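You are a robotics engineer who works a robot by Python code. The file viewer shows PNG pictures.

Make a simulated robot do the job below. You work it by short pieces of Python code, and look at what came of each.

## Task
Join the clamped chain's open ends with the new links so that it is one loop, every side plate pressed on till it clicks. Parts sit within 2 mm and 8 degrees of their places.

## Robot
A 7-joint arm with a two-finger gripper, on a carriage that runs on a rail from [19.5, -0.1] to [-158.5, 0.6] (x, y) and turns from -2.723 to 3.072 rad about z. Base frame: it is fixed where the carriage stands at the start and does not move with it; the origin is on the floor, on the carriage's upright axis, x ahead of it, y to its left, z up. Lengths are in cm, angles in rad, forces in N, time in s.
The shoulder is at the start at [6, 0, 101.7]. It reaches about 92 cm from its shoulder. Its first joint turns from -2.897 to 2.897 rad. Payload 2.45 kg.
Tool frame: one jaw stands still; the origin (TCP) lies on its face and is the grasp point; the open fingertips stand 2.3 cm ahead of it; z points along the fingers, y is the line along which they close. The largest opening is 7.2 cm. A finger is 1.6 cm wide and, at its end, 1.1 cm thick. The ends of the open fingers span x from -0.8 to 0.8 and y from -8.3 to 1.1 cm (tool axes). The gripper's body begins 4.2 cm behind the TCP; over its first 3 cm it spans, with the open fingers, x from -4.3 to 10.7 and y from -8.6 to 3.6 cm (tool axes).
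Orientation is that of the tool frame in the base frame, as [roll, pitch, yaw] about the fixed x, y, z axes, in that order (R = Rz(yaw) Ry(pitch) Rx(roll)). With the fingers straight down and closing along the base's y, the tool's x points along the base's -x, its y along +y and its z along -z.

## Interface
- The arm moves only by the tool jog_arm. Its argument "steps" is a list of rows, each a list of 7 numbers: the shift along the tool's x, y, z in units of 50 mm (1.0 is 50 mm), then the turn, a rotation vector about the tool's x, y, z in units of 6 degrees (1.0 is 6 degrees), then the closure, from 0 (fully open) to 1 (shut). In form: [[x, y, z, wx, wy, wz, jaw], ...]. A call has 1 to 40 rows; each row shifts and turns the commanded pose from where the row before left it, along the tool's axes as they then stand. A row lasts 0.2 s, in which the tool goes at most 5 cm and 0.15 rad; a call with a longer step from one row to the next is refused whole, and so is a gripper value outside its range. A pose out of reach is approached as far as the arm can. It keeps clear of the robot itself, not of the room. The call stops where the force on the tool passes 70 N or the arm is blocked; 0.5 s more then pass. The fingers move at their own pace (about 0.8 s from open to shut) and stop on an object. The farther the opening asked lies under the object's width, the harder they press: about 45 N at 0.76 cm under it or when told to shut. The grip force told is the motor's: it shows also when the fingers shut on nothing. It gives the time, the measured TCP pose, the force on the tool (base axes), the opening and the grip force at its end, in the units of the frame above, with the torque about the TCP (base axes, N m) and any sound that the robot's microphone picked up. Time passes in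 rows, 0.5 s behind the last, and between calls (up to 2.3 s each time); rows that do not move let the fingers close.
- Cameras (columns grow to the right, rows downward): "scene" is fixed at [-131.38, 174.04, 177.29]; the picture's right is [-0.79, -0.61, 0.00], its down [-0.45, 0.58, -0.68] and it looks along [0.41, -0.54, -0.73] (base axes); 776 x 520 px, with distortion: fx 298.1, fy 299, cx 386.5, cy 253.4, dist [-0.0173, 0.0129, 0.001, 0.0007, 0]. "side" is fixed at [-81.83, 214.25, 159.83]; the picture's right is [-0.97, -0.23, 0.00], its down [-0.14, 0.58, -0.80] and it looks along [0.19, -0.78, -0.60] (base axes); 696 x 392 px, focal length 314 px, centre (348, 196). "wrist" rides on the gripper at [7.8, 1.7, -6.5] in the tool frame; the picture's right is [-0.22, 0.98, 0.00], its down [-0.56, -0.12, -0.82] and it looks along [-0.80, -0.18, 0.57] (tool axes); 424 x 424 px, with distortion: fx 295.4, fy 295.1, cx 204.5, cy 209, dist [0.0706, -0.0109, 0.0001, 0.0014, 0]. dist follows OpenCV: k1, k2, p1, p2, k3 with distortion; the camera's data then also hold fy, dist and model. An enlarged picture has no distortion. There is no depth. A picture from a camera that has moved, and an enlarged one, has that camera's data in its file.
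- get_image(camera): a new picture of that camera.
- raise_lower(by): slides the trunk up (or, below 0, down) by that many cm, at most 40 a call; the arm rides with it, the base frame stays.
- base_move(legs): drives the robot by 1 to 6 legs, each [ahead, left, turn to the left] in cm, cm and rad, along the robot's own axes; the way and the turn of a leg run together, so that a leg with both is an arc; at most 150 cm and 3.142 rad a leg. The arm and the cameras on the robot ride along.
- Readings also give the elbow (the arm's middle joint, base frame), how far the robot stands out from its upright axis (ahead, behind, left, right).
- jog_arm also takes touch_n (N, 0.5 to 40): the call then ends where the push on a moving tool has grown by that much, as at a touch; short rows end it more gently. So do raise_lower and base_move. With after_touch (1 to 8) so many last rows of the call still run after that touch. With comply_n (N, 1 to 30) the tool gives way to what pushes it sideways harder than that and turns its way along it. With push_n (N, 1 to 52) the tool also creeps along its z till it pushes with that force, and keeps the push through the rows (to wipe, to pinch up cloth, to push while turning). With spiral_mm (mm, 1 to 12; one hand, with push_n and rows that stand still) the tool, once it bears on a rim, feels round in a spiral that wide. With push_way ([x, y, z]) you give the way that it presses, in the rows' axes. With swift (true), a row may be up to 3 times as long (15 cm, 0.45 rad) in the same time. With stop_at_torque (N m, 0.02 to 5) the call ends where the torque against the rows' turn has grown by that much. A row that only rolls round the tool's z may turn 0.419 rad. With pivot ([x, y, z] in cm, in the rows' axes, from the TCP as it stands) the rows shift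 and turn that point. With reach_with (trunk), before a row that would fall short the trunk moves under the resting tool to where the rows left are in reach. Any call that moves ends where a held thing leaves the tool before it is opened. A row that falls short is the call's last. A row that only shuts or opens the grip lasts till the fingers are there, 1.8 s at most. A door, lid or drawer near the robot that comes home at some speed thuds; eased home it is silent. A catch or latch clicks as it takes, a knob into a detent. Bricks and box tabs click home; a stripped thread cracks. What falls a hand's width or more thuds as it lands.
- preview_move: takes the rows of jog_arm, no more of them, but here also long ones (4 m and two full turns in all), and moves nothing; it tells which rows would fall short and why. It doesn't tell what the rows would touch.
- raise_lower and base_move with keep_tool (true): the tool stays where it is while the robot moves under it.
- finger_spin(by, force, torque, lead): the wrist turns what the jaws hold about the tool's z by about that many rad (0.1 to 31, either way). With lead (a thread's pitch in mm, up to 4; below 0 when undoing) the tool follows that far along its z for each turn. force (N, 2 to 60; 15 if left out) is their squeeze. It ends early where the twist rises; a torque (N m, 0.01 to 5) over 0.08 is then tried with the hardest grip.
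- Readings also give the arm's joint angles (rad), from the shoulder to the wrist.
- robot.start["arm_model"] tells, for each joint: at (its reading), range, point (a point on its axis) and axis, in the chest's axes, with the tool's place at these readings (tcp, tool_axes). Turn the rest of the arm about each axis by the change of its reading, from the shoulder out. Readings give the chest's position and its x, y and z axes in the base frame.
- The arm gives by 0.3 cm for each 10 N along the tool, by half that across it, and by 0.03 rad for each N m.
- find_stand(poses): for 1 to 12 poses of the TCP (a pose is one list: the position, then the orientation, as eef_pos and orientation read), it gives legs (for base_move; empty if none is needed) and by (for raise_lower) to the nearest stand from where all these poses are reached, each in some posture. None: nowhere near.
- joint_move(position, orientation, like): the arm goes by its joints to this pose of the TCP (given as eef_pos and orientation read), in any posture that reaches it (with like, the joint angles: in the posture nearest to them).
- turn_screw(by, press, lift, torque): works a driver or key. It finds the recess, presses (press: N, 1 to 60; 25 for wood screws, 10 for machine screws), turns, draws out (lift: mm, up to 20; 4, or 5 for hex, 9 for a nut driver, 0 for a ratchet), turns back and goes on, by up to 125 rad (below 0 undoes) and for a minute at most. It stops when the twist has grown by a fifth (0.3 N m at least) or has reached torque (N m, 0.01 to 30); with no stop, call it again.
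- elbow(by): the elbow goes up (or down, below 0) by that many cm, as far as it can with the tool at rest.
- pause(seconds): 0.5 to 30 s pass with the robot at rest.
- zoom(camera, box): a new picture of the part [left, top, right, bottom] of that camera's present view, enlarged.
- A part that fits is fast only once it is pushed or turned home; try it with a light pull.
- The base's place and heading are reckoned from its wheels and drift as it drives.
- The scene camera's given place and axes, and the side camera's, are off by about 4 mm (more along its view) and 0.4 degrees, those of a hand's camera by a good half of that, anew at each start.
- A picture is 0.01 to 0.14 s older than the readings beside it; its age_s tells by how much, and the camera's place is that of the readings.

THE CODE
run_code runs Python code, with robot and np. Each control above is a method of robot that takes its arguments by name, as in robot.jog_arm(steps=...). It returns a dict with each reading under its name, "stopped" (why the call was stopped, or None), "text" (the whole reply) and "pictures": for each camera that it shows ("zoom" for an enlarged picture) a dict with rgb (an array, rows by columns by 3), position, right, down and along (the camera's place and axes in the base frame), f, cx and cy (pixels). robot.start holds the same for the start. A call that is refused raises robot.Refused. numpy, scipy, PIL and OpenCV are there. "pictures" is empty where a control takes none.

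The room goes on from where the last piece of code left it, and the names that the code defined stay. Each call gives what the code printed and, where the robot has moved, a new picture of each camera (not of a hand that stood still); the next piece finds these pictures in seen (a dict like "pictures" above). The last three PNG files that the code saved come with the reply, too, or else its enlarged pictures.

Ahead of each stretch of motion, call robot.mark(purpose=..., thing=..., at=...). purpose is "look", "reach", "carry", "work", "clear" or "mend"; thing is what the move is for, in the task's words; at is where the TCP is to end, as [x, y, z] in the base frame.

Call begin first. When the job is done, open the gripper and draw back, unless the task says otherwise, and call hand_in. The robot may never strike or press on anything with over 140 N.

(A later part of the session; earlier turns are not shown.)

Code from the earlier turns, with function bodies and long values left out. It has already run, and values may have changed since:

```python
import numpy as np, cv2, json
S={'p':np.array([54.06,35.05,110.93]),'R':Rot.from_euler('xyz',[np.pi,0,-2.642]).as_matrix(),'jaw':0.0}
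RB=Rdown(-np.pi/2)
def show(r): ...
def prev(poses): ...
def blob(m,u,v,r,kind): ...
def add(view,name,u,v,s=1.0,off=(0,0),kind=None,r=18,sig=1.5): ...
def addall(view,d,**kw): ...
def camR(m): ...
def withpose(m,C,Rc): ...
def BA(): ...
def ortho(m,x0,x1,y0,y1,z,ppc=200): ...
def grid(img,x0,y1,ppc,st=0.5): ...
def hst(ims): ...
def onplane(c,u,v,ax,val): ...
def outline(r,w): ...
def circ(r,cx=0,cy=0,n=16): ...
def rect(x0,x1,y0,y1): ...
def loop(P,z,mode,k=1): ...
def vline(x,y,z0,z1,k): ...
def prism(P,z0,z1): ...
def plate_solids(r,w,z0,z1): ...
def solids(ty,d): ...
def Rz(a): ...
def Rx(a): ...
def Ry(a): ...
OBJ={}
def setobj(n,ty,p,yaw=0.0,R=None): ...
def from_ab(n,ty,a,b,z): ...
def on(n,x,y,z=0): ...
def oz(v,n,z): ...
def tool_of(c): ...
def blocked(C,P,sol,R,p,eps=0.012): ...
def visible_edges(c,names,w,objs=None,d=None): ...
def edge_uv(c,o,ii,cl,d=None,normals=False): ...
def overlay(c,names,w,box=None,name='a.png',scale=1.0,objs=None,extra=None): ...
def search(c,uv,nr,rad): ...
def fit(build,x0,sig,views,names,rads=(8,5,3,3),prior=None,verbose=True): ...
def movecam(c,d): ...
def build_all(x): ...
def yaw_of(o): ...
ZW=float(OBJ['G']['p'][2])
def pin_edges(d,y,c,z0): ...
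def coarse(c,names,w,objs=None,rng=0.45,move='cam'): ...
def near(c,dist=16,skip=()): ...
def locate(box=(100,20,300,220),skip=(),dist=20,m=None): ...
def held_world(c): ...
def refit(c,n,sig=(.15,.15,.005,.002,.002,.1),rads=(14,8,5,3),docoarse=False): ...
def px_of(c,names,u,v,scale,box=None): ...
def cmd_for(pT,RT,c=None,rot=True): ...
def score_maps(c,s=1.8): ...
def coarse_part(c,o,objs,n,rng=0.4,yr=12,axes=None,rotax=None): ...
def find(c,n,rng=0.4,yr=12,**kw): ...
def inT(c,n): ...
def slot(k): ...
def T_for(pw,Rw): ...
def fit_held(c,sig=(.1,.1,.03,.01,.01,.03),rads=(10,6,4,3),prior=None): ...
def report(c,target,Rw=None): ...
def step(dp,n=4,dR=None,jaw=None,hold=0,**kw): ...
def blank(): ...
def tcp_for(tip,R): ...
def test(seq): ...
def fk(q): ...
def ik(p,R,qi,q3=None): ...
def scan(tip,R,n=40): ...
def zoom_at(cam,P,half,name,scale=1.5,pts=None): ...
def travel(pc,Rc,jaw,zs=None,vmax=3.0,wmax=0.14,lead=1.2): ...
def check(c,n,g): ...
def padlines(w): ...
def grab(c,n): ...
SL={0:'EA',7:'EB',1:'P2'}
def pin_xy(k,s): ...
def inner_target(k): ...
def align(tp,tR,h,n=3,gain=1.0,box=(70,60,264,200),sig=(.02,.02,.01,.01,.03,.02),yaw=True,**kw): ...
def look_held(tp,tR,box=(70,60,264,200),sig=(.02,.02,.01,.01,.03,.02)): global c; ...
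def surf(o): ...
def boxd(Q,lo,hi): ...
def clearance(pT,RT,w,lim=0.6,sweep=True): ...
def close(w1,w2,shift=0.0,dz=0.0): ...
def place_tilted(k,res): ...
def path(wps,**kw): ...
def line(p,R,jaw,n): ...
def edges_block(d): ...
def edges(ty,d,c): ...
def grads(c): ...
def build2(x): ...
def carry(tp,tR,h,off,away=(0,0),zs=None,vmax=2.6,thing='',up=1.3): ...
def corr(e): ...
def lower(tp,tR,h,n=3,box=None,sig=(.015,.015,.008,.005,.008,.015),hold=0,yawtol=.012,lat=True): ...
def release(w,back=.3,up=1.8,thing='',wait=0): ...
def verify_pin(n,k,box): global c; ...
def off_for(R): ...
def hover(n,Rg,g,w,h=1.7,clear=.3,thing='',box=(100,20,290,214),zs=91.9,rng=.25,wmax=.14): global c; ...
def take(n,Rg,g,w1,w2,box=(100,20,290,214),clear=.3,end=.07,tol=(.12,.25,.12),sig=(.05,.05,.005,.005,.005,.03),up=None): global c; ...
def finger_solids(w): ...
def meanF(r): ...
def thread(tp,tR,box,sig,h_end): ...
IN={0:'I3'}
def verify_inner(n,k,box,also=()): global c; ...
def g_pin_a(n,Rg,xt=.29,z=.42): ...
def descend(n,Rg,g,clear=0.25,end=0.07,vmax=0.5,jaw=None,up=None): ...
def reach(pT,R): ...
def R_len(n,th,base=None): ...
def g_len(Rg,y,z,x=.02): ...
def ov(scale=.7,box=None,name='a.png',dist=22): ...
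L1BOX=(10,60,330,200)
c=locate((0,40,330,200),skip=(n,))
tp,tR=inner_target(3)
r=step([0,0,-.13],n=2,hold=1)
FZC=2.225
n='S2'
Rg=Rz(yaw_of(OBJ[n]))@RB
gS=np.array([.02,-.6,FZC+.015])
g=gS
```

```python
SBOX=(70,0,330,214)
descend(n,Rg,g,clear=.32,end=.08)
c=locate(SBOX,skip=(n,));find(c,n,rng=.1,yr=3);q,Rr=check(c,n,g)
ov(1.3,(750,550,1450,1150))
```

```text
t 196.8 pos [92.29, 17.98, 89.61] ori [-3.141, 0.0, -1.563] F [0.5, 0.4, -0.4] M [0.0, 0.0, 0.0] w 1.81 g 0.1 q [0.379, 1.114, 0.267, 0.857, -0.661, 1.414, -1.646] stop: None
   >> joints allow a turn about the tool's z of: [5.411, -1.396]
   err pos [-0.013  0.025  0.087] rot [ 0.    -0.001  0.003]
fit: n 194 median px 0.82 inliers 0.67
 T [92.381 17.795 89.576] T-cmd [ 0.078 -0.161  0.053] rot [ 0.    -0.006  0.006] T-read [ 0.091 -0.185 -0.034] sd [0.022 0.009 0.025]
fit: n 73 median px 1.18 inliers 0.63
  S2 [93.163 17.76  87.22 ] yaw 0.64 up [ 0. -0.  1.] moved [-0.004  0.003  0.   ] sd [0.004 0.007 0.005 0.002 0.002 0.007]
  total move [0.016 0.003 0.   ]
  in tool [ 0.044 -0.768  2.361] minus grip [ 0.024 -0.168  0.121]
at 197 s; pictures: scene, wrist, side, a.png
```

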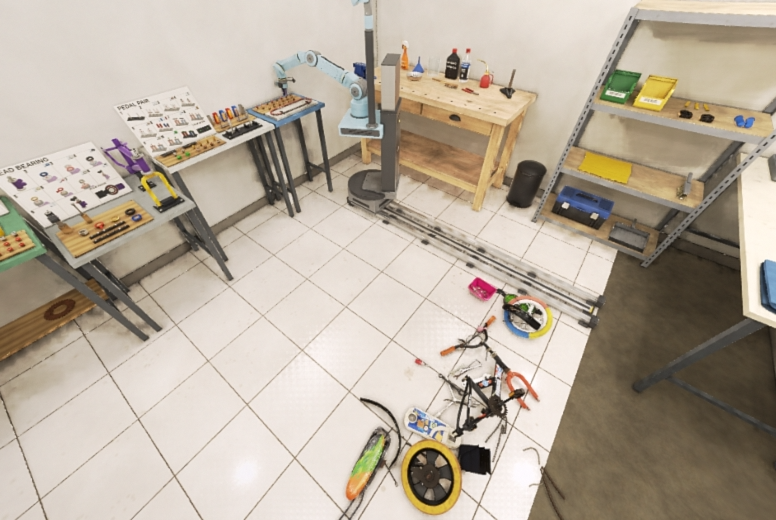

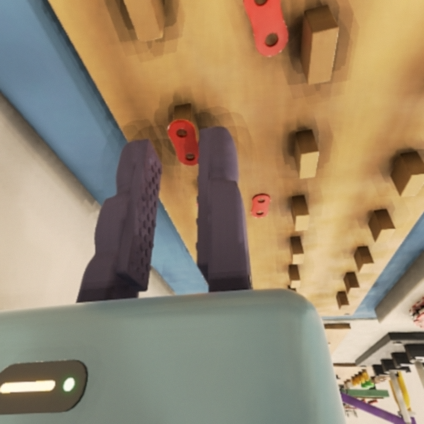

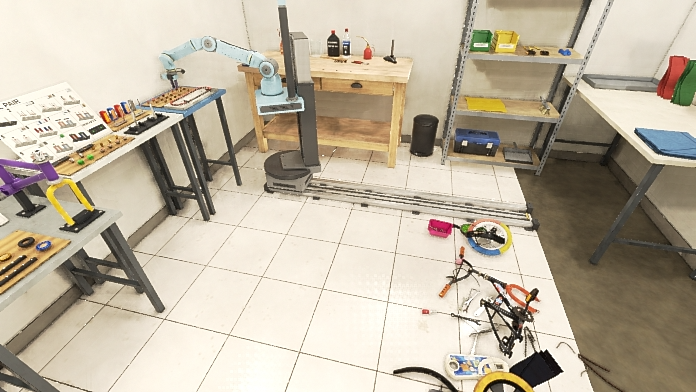

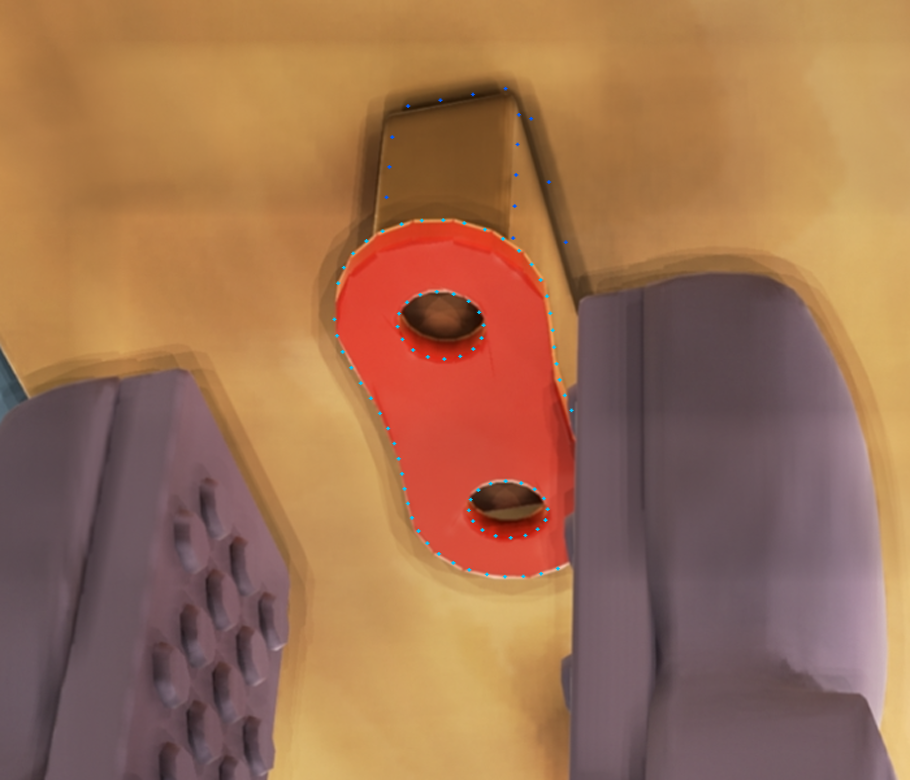

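```python
step([.06,0,-.09],n=2)
c=locate(SBOX,skip=(n,));refit(c,n,sig=(.03,.03,.003,.002,.002,.02),rads=(5,4,3));q,Rr=check(c,n,g);blank()
```

```text
t 197.3 pos [92.3, 17.98, 89.48] ori [-3.141, 0.0, -1.561] F [-0.6, 0.1, -0.1] M [-0.01, 0.0, 0.01] w 1.81 g 0.0 q [0.379, 1.115, 0.267, 0.857, -0.661, 1.412, -1.644] stop: None
   >> joints allow a turn about the tool's z of: [5.411, -1.396]
   err pos [-0.063  0.025  0.047] rot [ 0.    -0.001  0.005]
fit: n 196 median px 0.94 inliers 0.61
 T [92.367 17.808 89.443] T-cmd [ 0.004 -0.147  0.01 ] rot [ 0.002 -0.008  0.006] T-read [ 0.067 -0.172 -0.037] sd [0.021 0.009 0.021]
fit: n 70 median px 1.07 inliers 0.6
  S2 [93.148 17.76  87.22 ] yaw 0.65 up [ 0. -0.  1.] moved [-0.014  0.    -0.   ] sd [0.004 0.006 0.003 0.002 0.002 0.007]
  in tool [ 0.06  -0.763  2.229] minus grip [ 0.04  -0.163 -0.011]
at 197 s; pictures: scene, wrist, side, a.png
```

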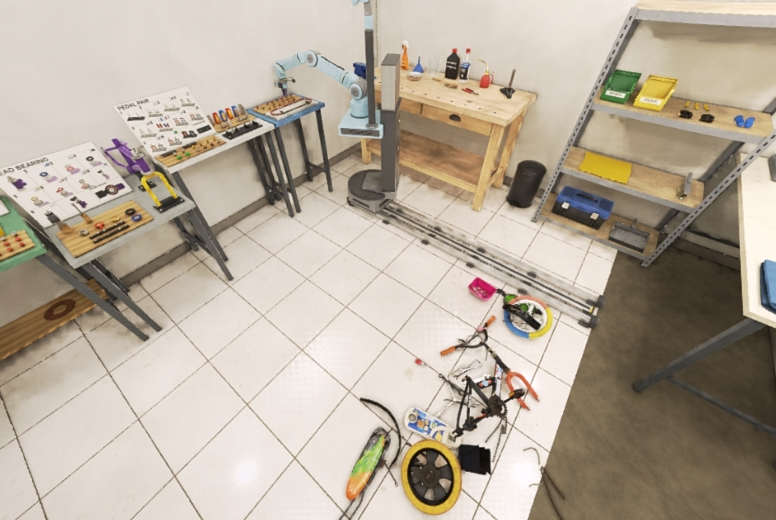

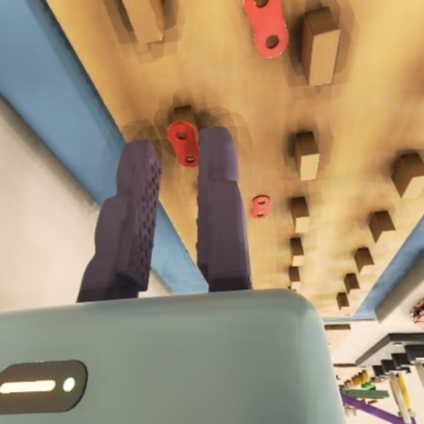

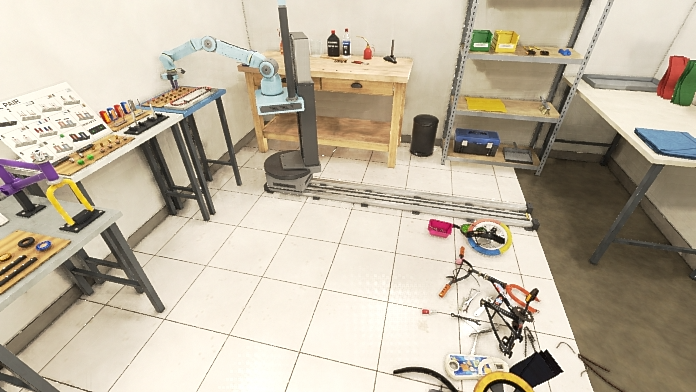

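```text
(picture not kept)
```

```python
close(1.35,.25,shift=.05)
def regrab(n,box,y,sig=(.05,.05,.03,.01,.02,.03)):
    global c
    c=locate(box,skip=(n,));p,R=tool_of(c);q,_=inT(c,n);OBJ[n]['p']=OBJ[n]['p']+R@[0,y-q[1],0]
    find(c,n,rng=.1,yr=3,sig=sig);check(c,n,g);grab(c,n)
regrab(n,SBOX,-.62)
ov(1.3,(750,550,1450,1150))
```

```text
t 198.5 pos [92.33, 18.11, 89.57] ori [3.14, 0.0, -1.563] F [-0.4, 0.0, 0.3] M [0.01, -0.01, -0.01] w 0.97 g 31.9 q [0.377, 1.121, 0.265, 0.845, -0.663, 1.421, -1.651] stop: None
   >> mean force: [-0.2, 0.25, -0.15]
   >> joints allow a turn about the tool's z of: [5.411, -1.396]
   err pos [-0.083  0.155  0.137] rot [-0.     0.002  0.003]
fit: n 201 median px 0.99 inliers 0.69
 T [92.502 17.828 89.39 ] T-cmd [ 0.088 -0.127 -0.044] rot [ 0.004 -0.003  0.004] T-read [ 0.172 -0.282 -0.18 ] sd [0.02  0.009 0.017]
fit: n 49 median px 0.75 inliers 0.75
  S2 [93.122 17.764 87.223] yaw 0.93 up [ 0.002 -0.001  1.   ] moved [-0.007  0.004  0.003] sd [0.009 0.022 0.024 0.007 0.018 0.009]
  total move [-0.007  0.004  0.003]
  in tool [ 0.077 -0.614  2.168] minus grip [ 0.057 -0.014 -0.072]
at 199 s; pictures: scene, wrist, side, a.png
```

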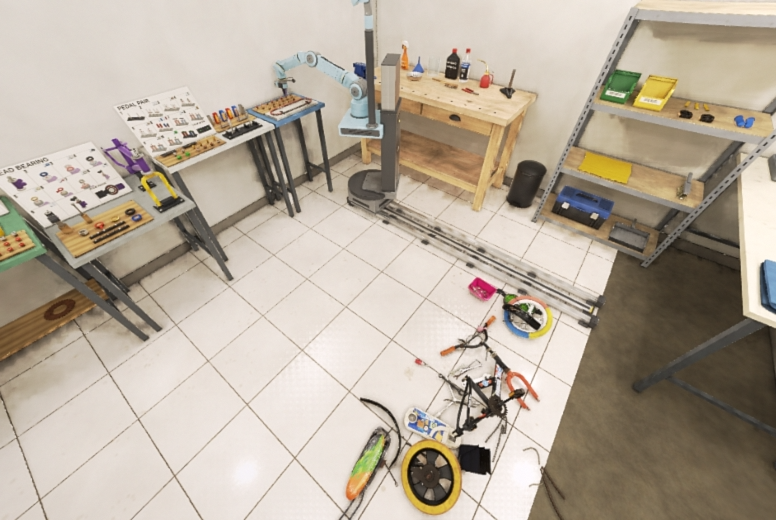

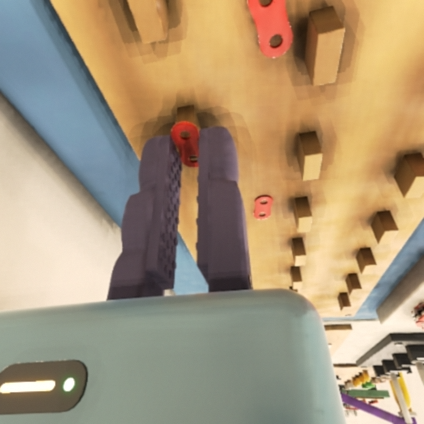

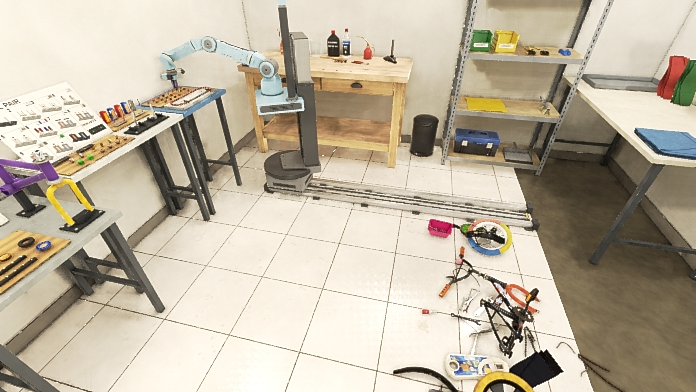

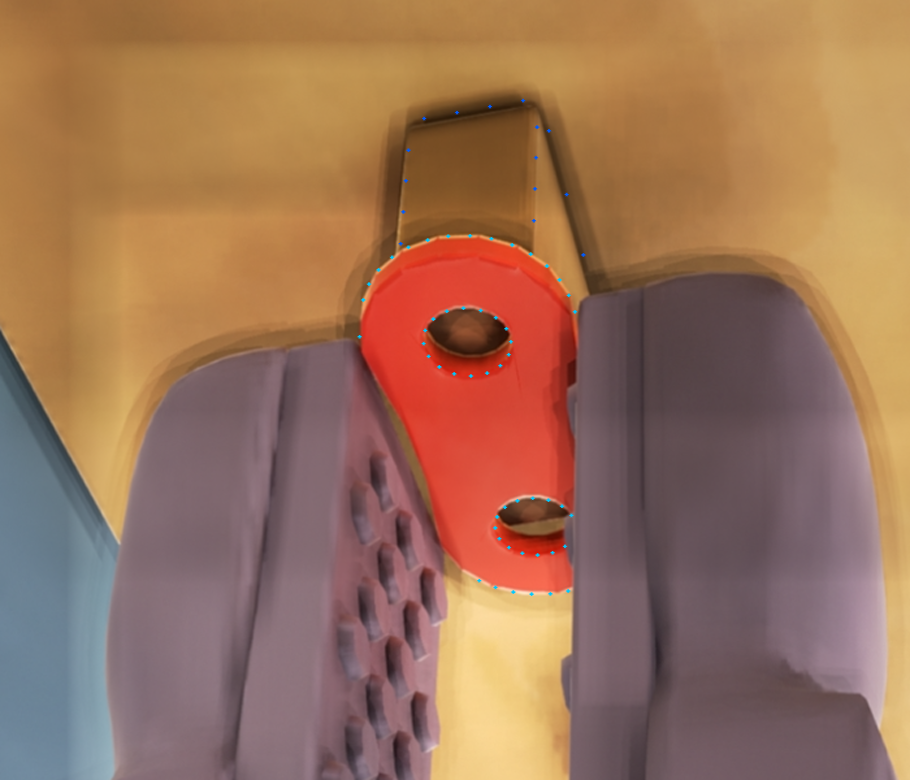

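```python
def side_target(k):
    o=OBJ[SL[k]];return np.r_[o['p'][:2],ZW+.93],Rz(yaw_of(o))
OFFB=np.array([.04,-.18,-.08])
tp,tR=side_target(0)
carry(tp,tR,.28+.55,OFFB,thing='side plate')
sgS=(.025,.012,.025,.01,.02,.015);BB2=(100,0,290,214)
e,w=look_held(tp,tR,BB2,sgS);ov(.9)
```

```text
t 201.5 pos [66.43, 20.83, 90.94] ori [-3.136, 0.001, -1.579] F [0.4, 0.0, 1.2] M [0.0, -0.02, 0.01] w 0.97 g 31.2 q [0.321, 0.574, 0.304, 2.007, -0.475, 0.693, -1.058] stop: None
   >> joints allow a turn about the tool's z of: [6.283, -2.443]
   err pos [-0.055 -0.169  0.107] rot [-0.001 -0.001  0.003]
fit: n 136 median px 0.75 inliers 0.53
 T [66.514 20.78  90.868] T-cmd [ 0.029 -0.219  0.035] rot [-0.004 -0.005  0.002] T-read [ 0.084 -0.05  -0.072] sd [0.028 0.029 0.041]
fit: n 52 median px 0.78 inliers 0.73
  held [ 0.082 -0.612  2.176] d [ 0.005  0.002  0.008 -0.     0.006  0.005] sd [0.015 0.006 0.017 0.01  0.007 0.008]
  PART-TARGET [-0.002 -0.052  0.941] rot deg [-0.56  -0.287 -0.177]
at 202 s; pictures: scene, wrist, side, a.png
```

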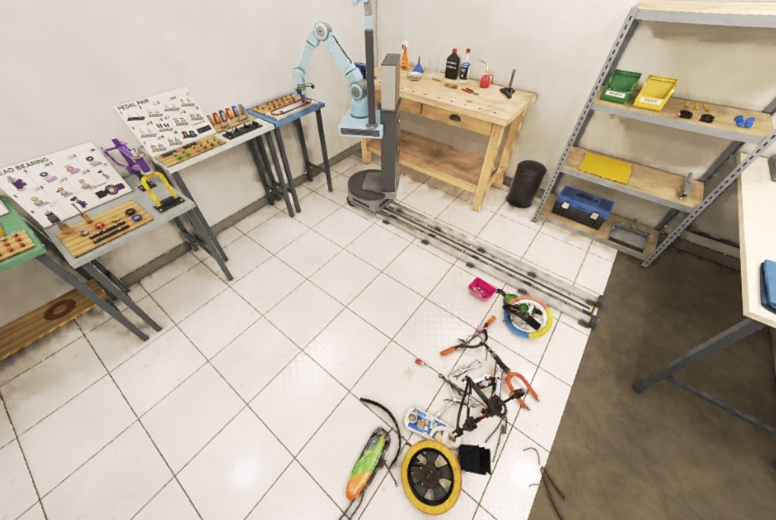

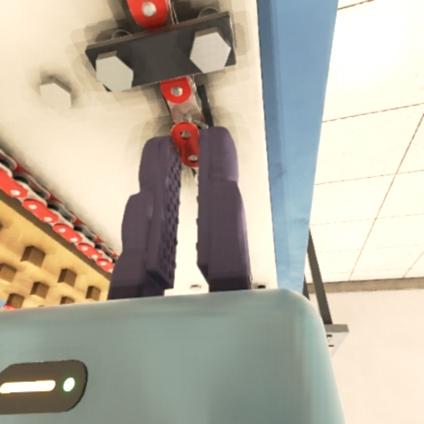

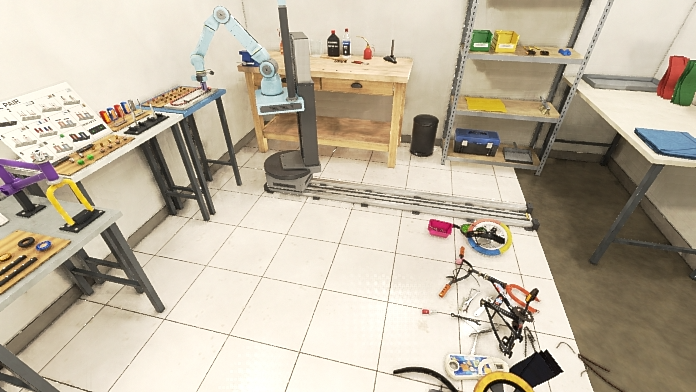

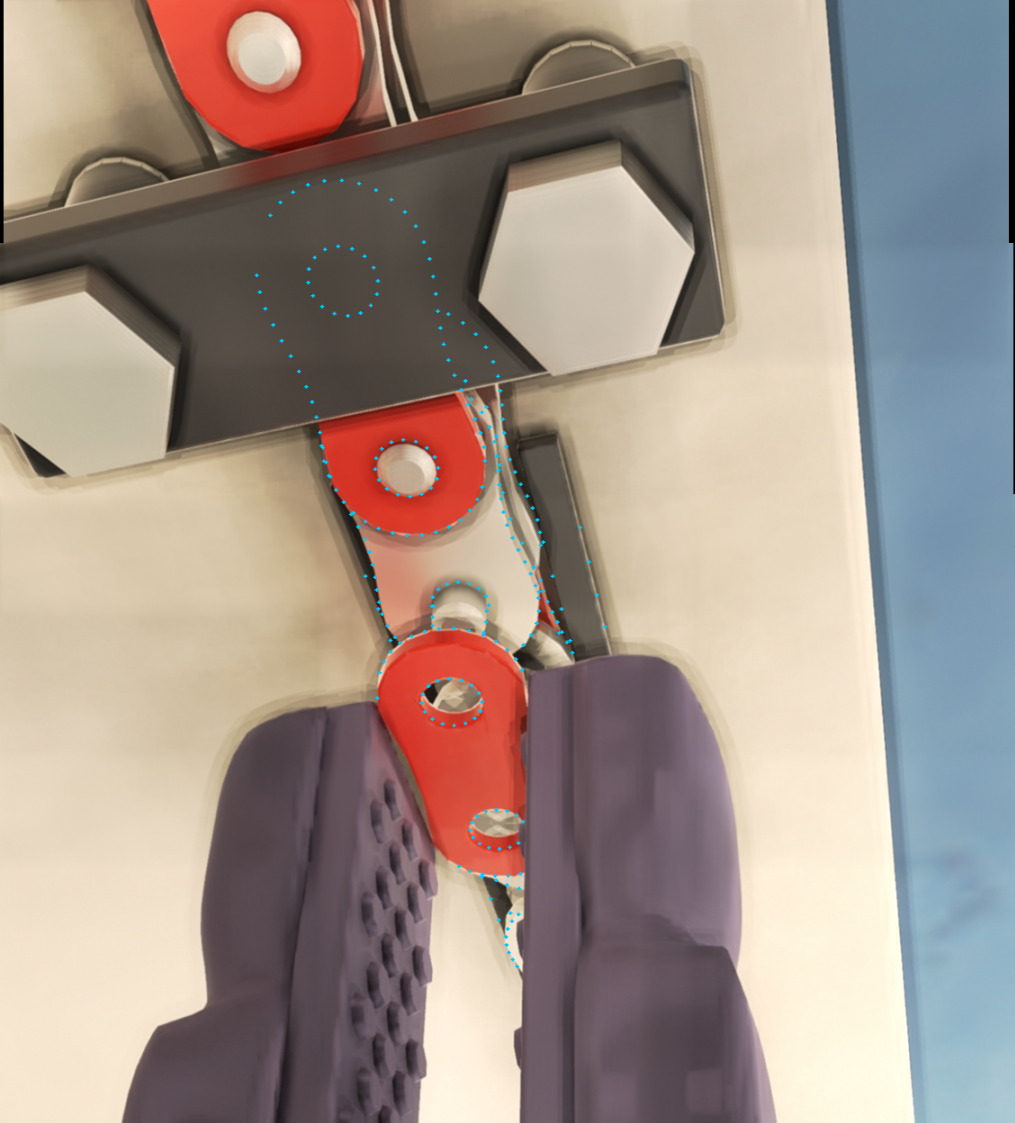

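```python
sgS2=(.01,.008,.008,.005,.008,.01)
e,w=lower(tp,tR,.28+.15,n=3,box=BB2,sig=sgS2);ov(1.5,(850,450,1450,1100))
```

```text
PART-TARGET [-0.002 -0.052  0.941] rot deg [-0.56  -0.287 -0.177]
t 202.4 pos [66.44, 20.95, 90.43] ori [-3.137, 0.001, -1.579] F [0.0, -0.3, -0.8] M [0.01, 0.0, -0.01] w 0.97 g 31.2 q [0.318, 0.585, 0.298, 2.011, -0.476, 0.679, -1.051] stop: None
   >> joints allow a turn about the tool's z of: [6.283, -2.443]
   err pos [-0.046 -0.073  0.107] rot [-0.001  0.     0.003]
fit: n 112 median px 0.74 inliers 0.49
 T [66.535 20.772 90.31 ] T-cmd [ 0.049 -0.251 -0.012] rot [-0.003 -0.006  0.003] T-read [ 0.095 -0.178 -0.12 ] sd [0.028 0.03  0.041]
fit: n 51 median px 0.59 inliers 0.9
  held [ 0.085 -0.611  2.178] d [ 0.003  0.001  0.002 -0.     0.002  0.001] sd [0.006 0.005 0.007 0.005 0.005 0.006]
  PART-TARGET [ 0.02  -0.059  0.381] rot deg [-0.557 -0.327 -0.197]
at 202 s; pictures: scene, wrist, side, a.png
```

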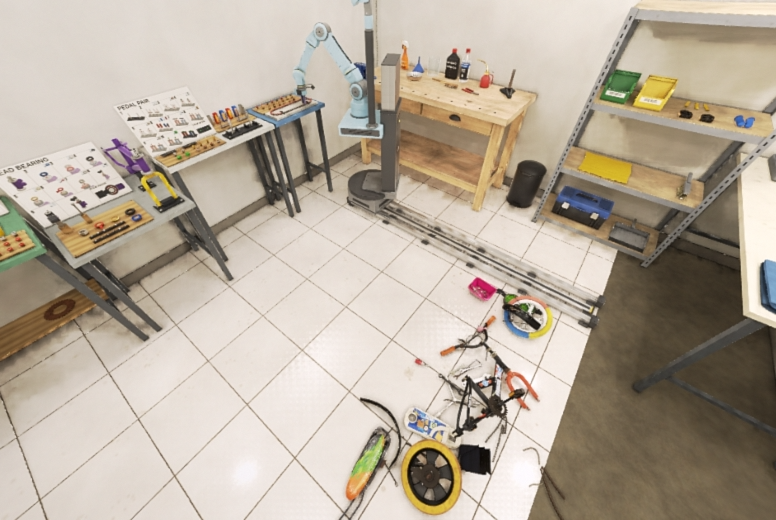

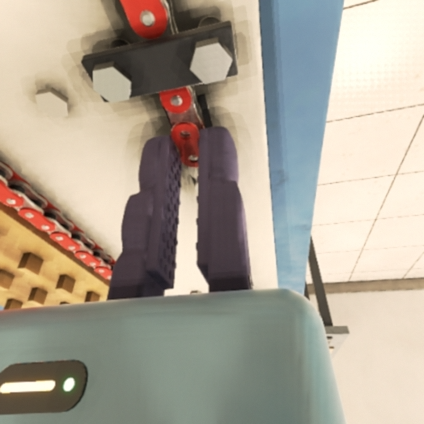

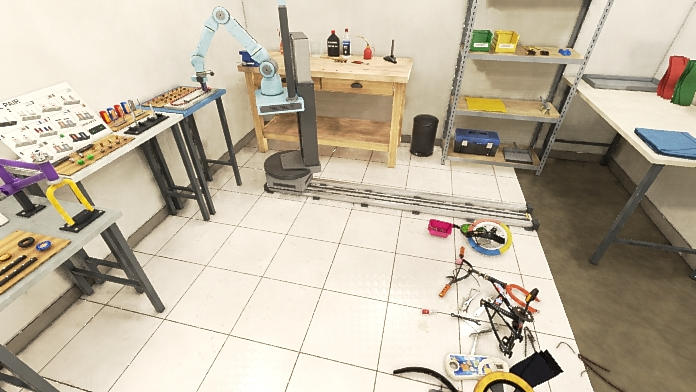

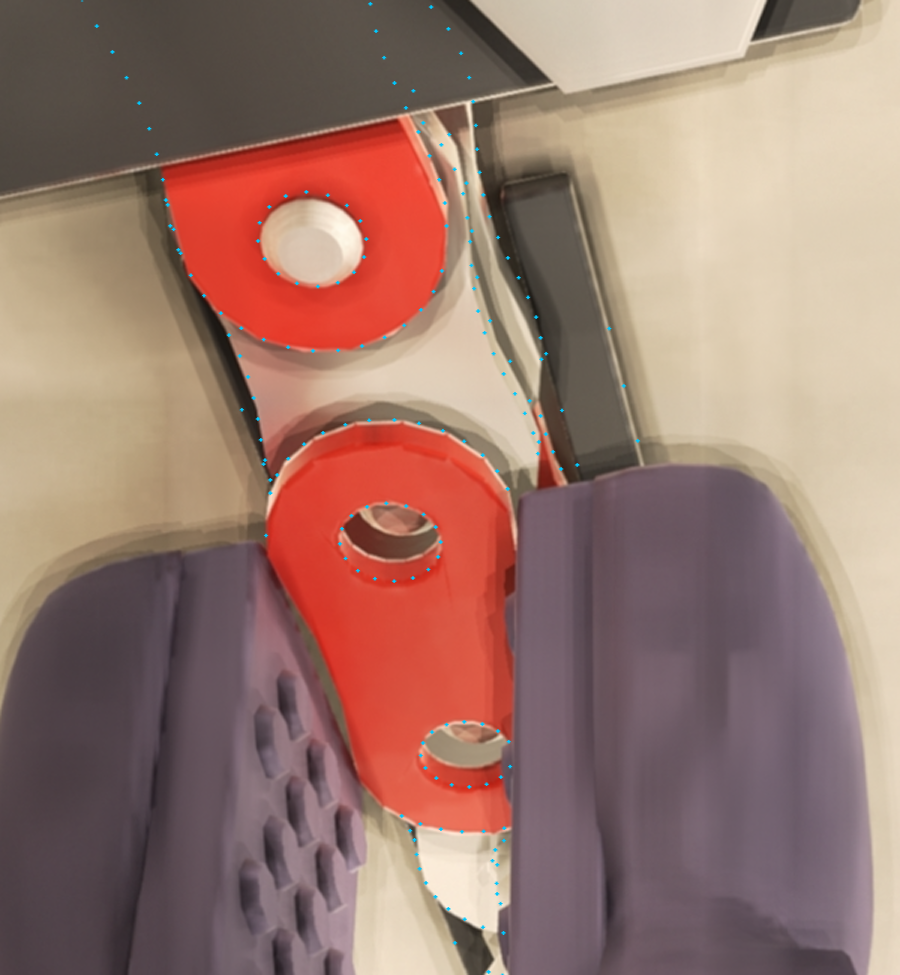

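```python
r=step([-.005,.025,-.27],n=4,hold=2)
e,w=look_held(tp,tR,BB2,sgS2);ov(1.5,(850,450,1450,1100))
```

```text
t 203.7 pos [66.5, 20.99, 90.16] ori [-3.136, 0.001, -1.579] F [0.1, -0.2, 2.7] M [-0.04, -0.02, 0.01] w 0.97 g 31.5 q [0.316, 0.588, 0.297, 2.012, -0.478, 0.672, -1.045] stop: None
   >> mean force: [-0.17, 0.03, 1.94]
   >> joints allow a turn about the tool's z of: [6.283, -2.443]
   err pos [ 0.019 -0.058  0.107] rot [-0.001 -0.001  0.003]
fit: n 110 median px 0.84 inliers 0.46
 T [66.528 20.77  90.117] T-cmd [ 0.047 -0.278  0.064] rot [-0.003 -0.004  0.003] T-read [ 0.028 -0.22  -0.043] sd [0.027 0.028 0.042]
fit: n 51 median px 0.71 inliers 0.92
  held [ 0.082 -0.611  2.175] d [-0.004  0.    -0.002  0.    -0.001 -0.   ] sd [0.006 0.005 0.007 0.005 0.005 0.007]
  PART-TARGET [ 0.008 -0.058  0.188] rot deg [-0.525 -0.207 -0.229]
at 204 s; pictures: scene, wrist, side, a.png
```

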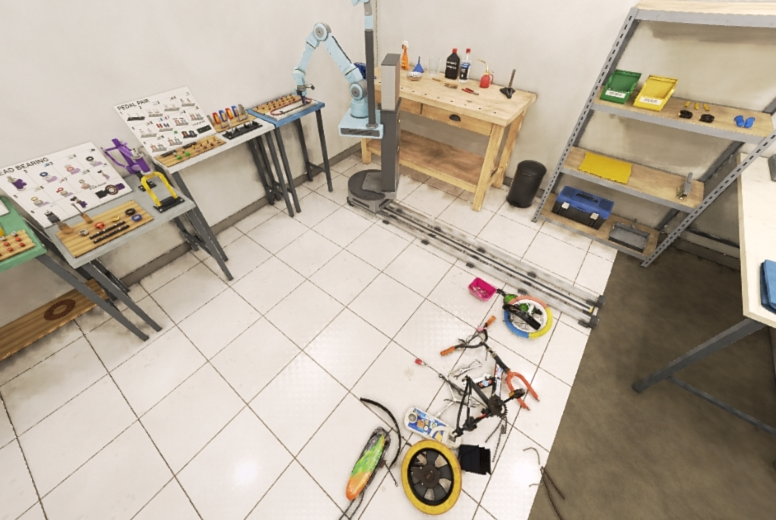

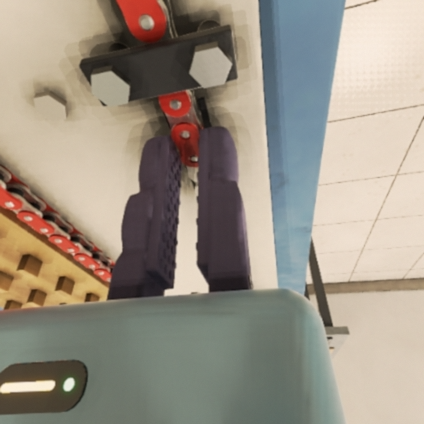

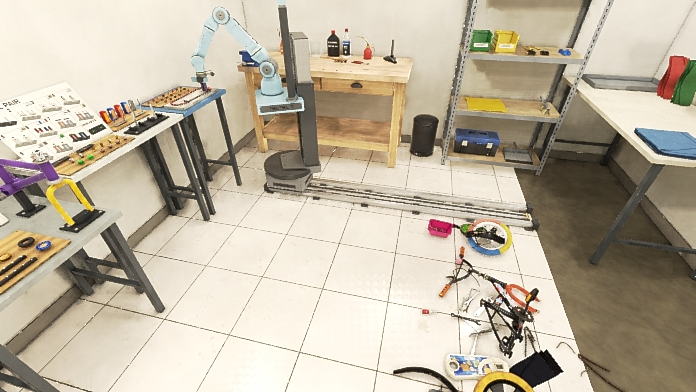

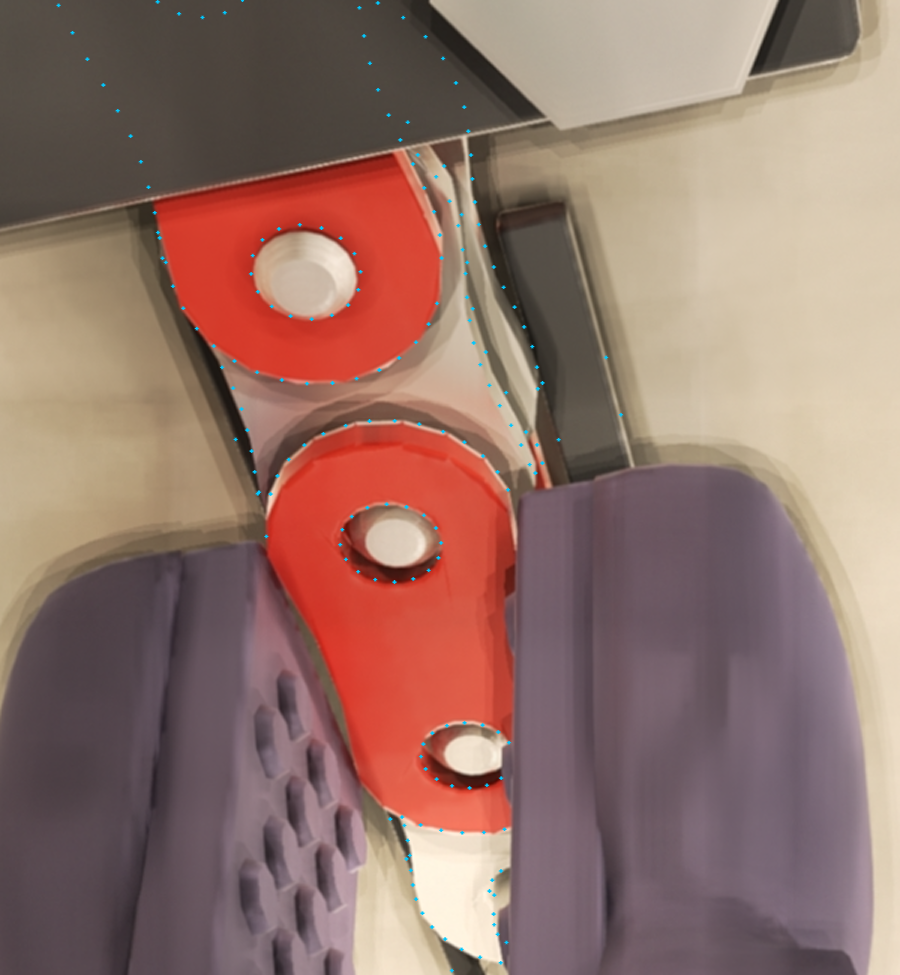

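```python
robot.mark(purpose='work',thing='side plate',at=[float(v) for v in S['p']-[0,0,.15]])
Z0=S['p'][2]
r=step([0,0,-.6],n=5,hold=2)
e,w=look_held(tp,tR,BB2,(.02,.01,.03,.01,.02,.01));ov(1.5,(850,450,1450,1100))
```

```text
t 205.2 pos [66.41, 20.96, 90.22] ori [-3.134, -0.001, -1.582] F [-2.3, -2.0, 16.7] M [-0.09, 0.01, -0.07] w 0.97 g 31.8 q [0.311, 0.592, 0.291, 2.011, -0.48, 0.668, -1.038] stop: None
   >> mean force: [-2.99, -2.44, 16.4]
   >> joints allow a turn about the tool's z of: [6.283, -2.443]
   >> heard: snap
   err pos [-0.071 -0.088  0.767] rot [-0.003 -0.003 -0.   ]
fit: n 117 median px 0.89 inliers 0.48
 T [66.489 20.757 90.024] T-cmd [ 0.008 -0.291  0.572] rot [-0.006 -0.007  0.002] T-read [ 0.079 -0.203 -0.196] sd [0.027 0.026 0.041]
fit: n 43 median px 0.77 inliers 0.93
  held [ 0.075 -0.608  2.172] d [-0.006  0.003 -0.004  0.001  0.005 -0.   ] sd [0.015 0.006 0.017 0.01  0.007 0.007]
  PART-TARGET [-0.027 -0.071  0.102] rot deg [-0.96  -0.434 -0.253]
at 205 s; pictures: scene, wrist, side, a.png
```

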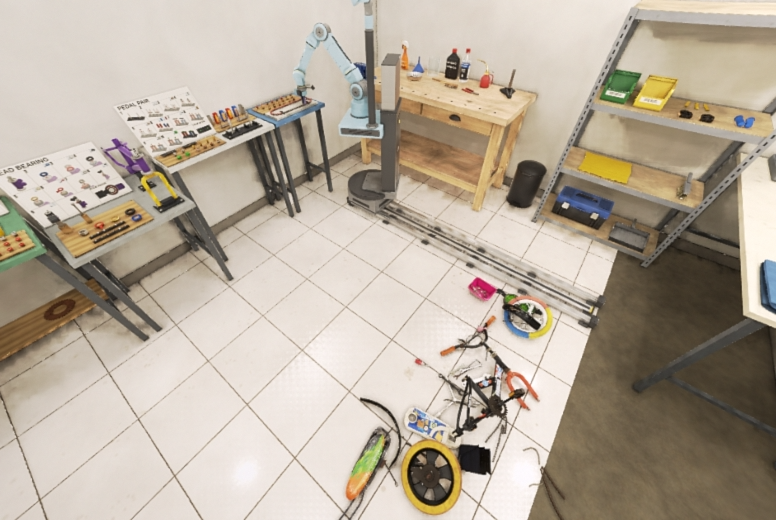

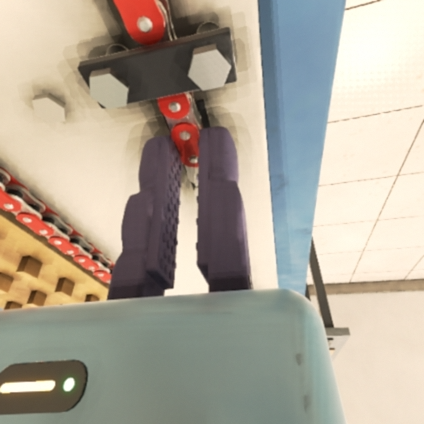

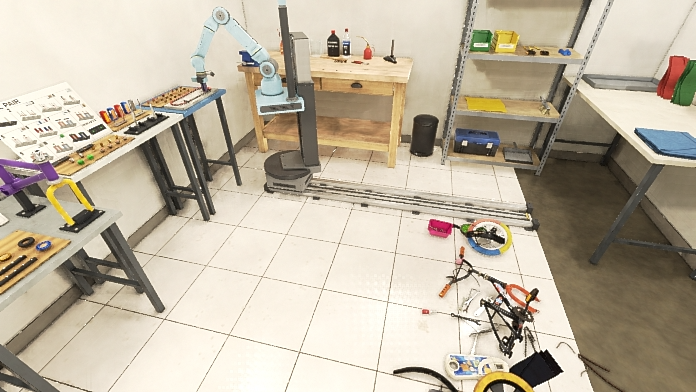

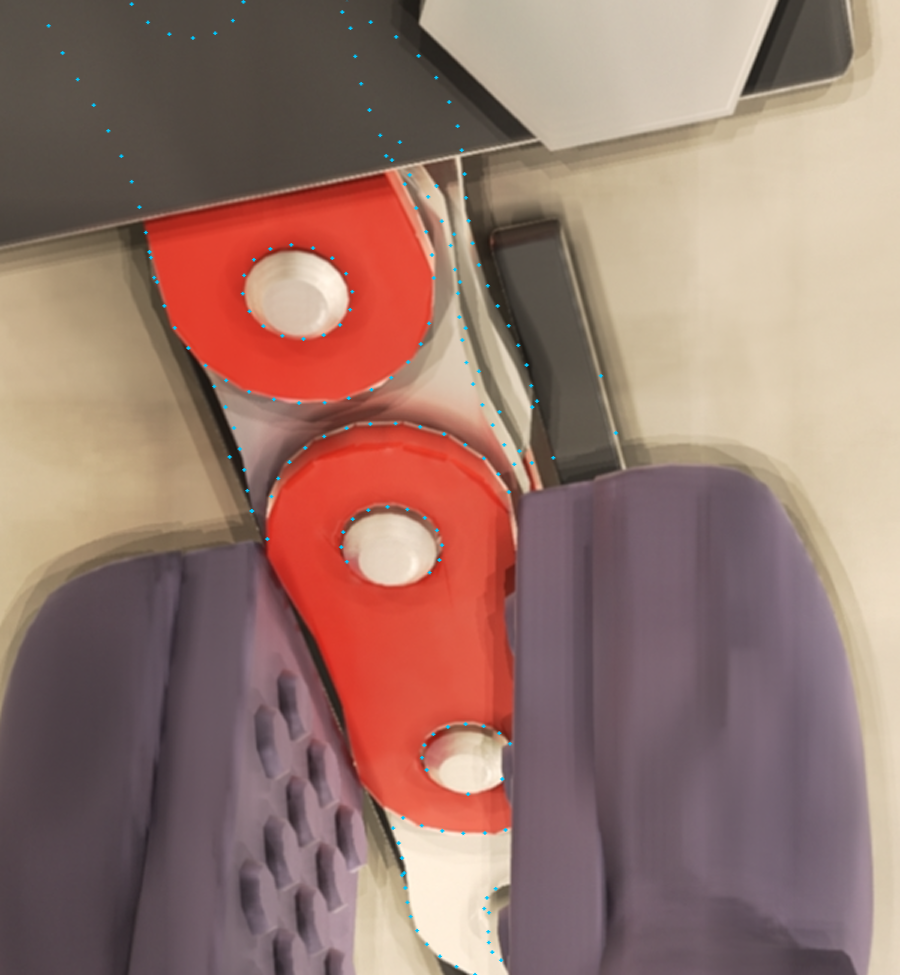

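```python
r=step([0,0,.70],n=4,hold=2)
e,w=look_held(tp,tR,BB2,(.02,.01,.03,.01,.02,.01));ov(1.5,(850,450,1450,1100))
```

```text
t 206.5 pos [66.42, 20.95, 90.22] ori [-3.139, 0.0, -1.58] F [-0.4, -0.5, -3.8] M [-0.01, 0.02, -0.01] w 0.97 g 31.1 q [0.316, 0.59, 0.297, 2.012, -0.476, 0.668, -1.045] stop: None
   >> mean force: [0.3, 0.77, -3.0]
   >> joints allow a turn about the tool's z of: [6.283, -2.443]
   err pos [-0.061 -0.098  0.067] rot [-0.002  0.002  0.002]
fit: n 114 median px 0.85 inliers 0.47
 T [66.496 20.752 90.028] T-cmd [ 0.015 -0.295 -0.125] rot [-0.004 -0.003  0.002] T-read [ 0.076 -0.198 -0.192] sd [0.027 0.026 0.042]
fit: n 43 median px 0.54 inliers 0.84
  held [ 0.074 -0.608  2.169] d [-0.001 -0.    -0.002  0.     0.003  0.001] sd [0.015 0.006 0.017 0.01  0.007 0.007]
  PART-TARGET [-0.027 -0.072  0.106] rot deg [-1.039 -0.22  -0.301]
at 207 s; pictures: scene, wrist, side, a.png
```

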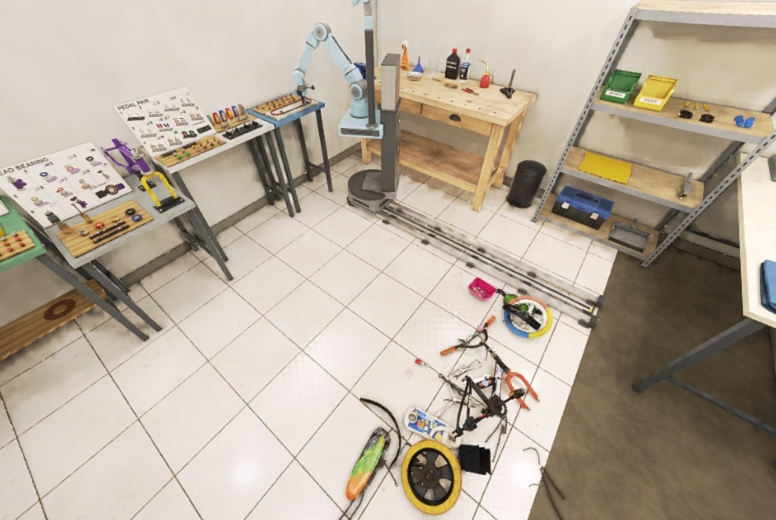

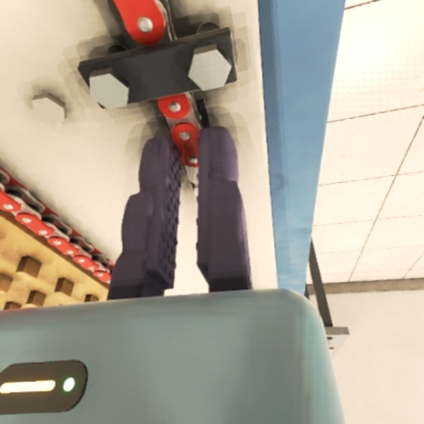

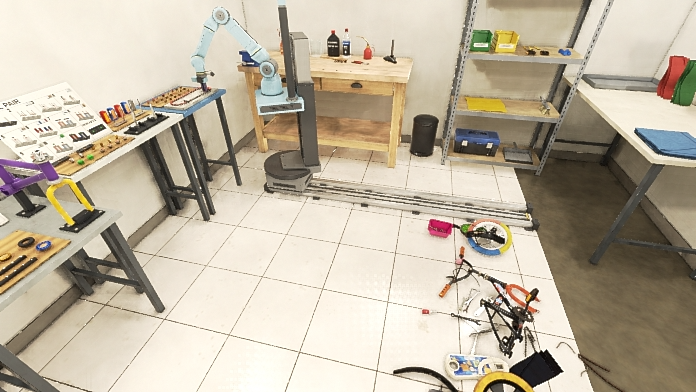

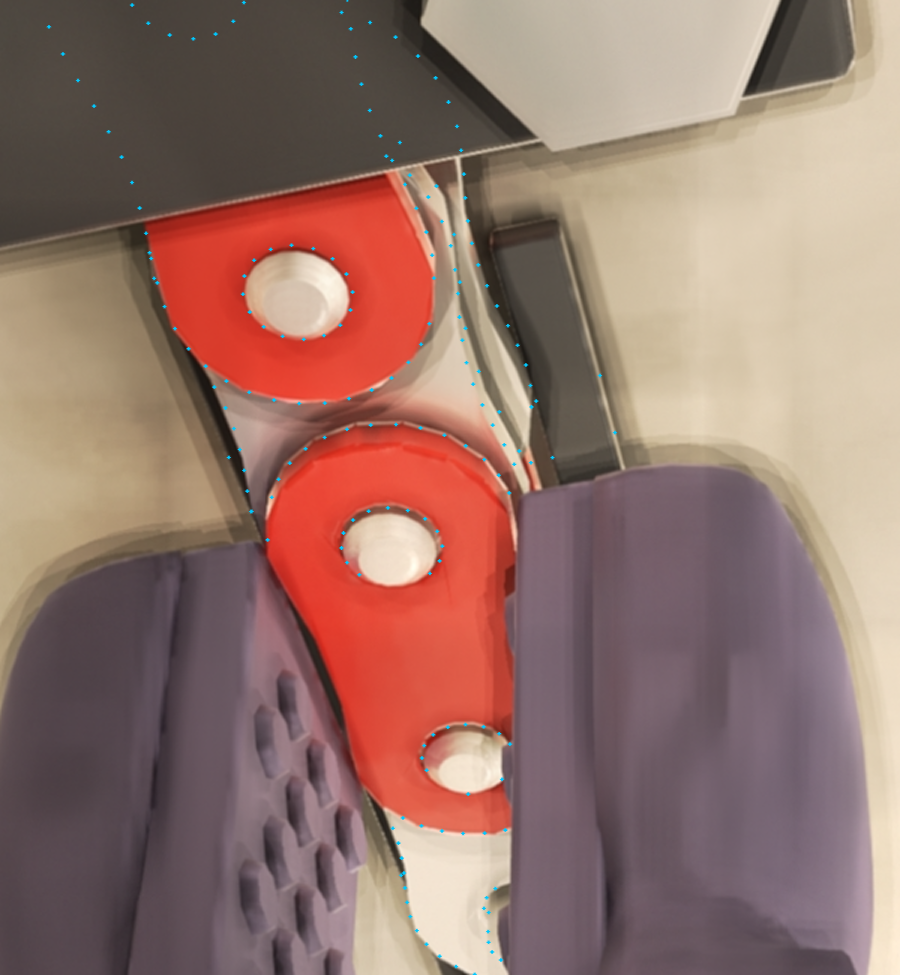

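```python
SD={}
def verify_side(n,k,box):
    global c
    tp,tR=side_target(k);setobj(n,'side',tp+[0,0,.03],R=tR);SD[k]=n
    c=locate(box,skip=(n,));refit(c,n,sig=(.03,.008,.08,.03,.03,.02),rads=(8,5,3));print('  plate bottom over the floor',round(OBJ[n]['p'][2]-ZW,3),'off its pins',OBJ[n]['p'][:2]-tp[:2])
release(1.8,.25,1.6,'side plate')
verify_side('S2',0,BB2);ov(1.5,(850,250,1450,1000))
```

```text
t 208.4 pos [66.06, 20.96, 91.81] ori [-3.137, 0.0, -1.58] F [-0.1, -0.4, -0.8] M [-0.01, -0.01, -0.01] w 1.75 g 0.1 q [0.326, 0.555, 0.311, 2.012, -0.471, 0.71, -1.068] stop: None
   >> joints allow a turn about the tool's z of: [6.283, -2.443]
   err pos [-0.171 -0.09   0.059] rot [-0.002  0.     0.002]
fit: n 207 median px 0.68 inliers 0.62
 T [66.197 20.742 91.698] T-cmd [-0.034 -0.309 -0.053] rot [-0.003 -0.004  0.003] T-read [ 0.137 -0.218 -0.112] sd [0.029 0.023 0.041]
fit: n 67 median px 0.54 inliers 0.74
  S2 [67.151 20.739 87.789] yaw -0.57 up [-0.001  0.012  1.   ] moved [ 0.002 -0.     0.001] sd [0.005 0.008 0.012 0.008 0.022 0.007]
  plate bottom over the floor 0.961 off its pins [ 0.002 -0.   ]
at 208 s; pictures: scene, wrist, side, a.png
```

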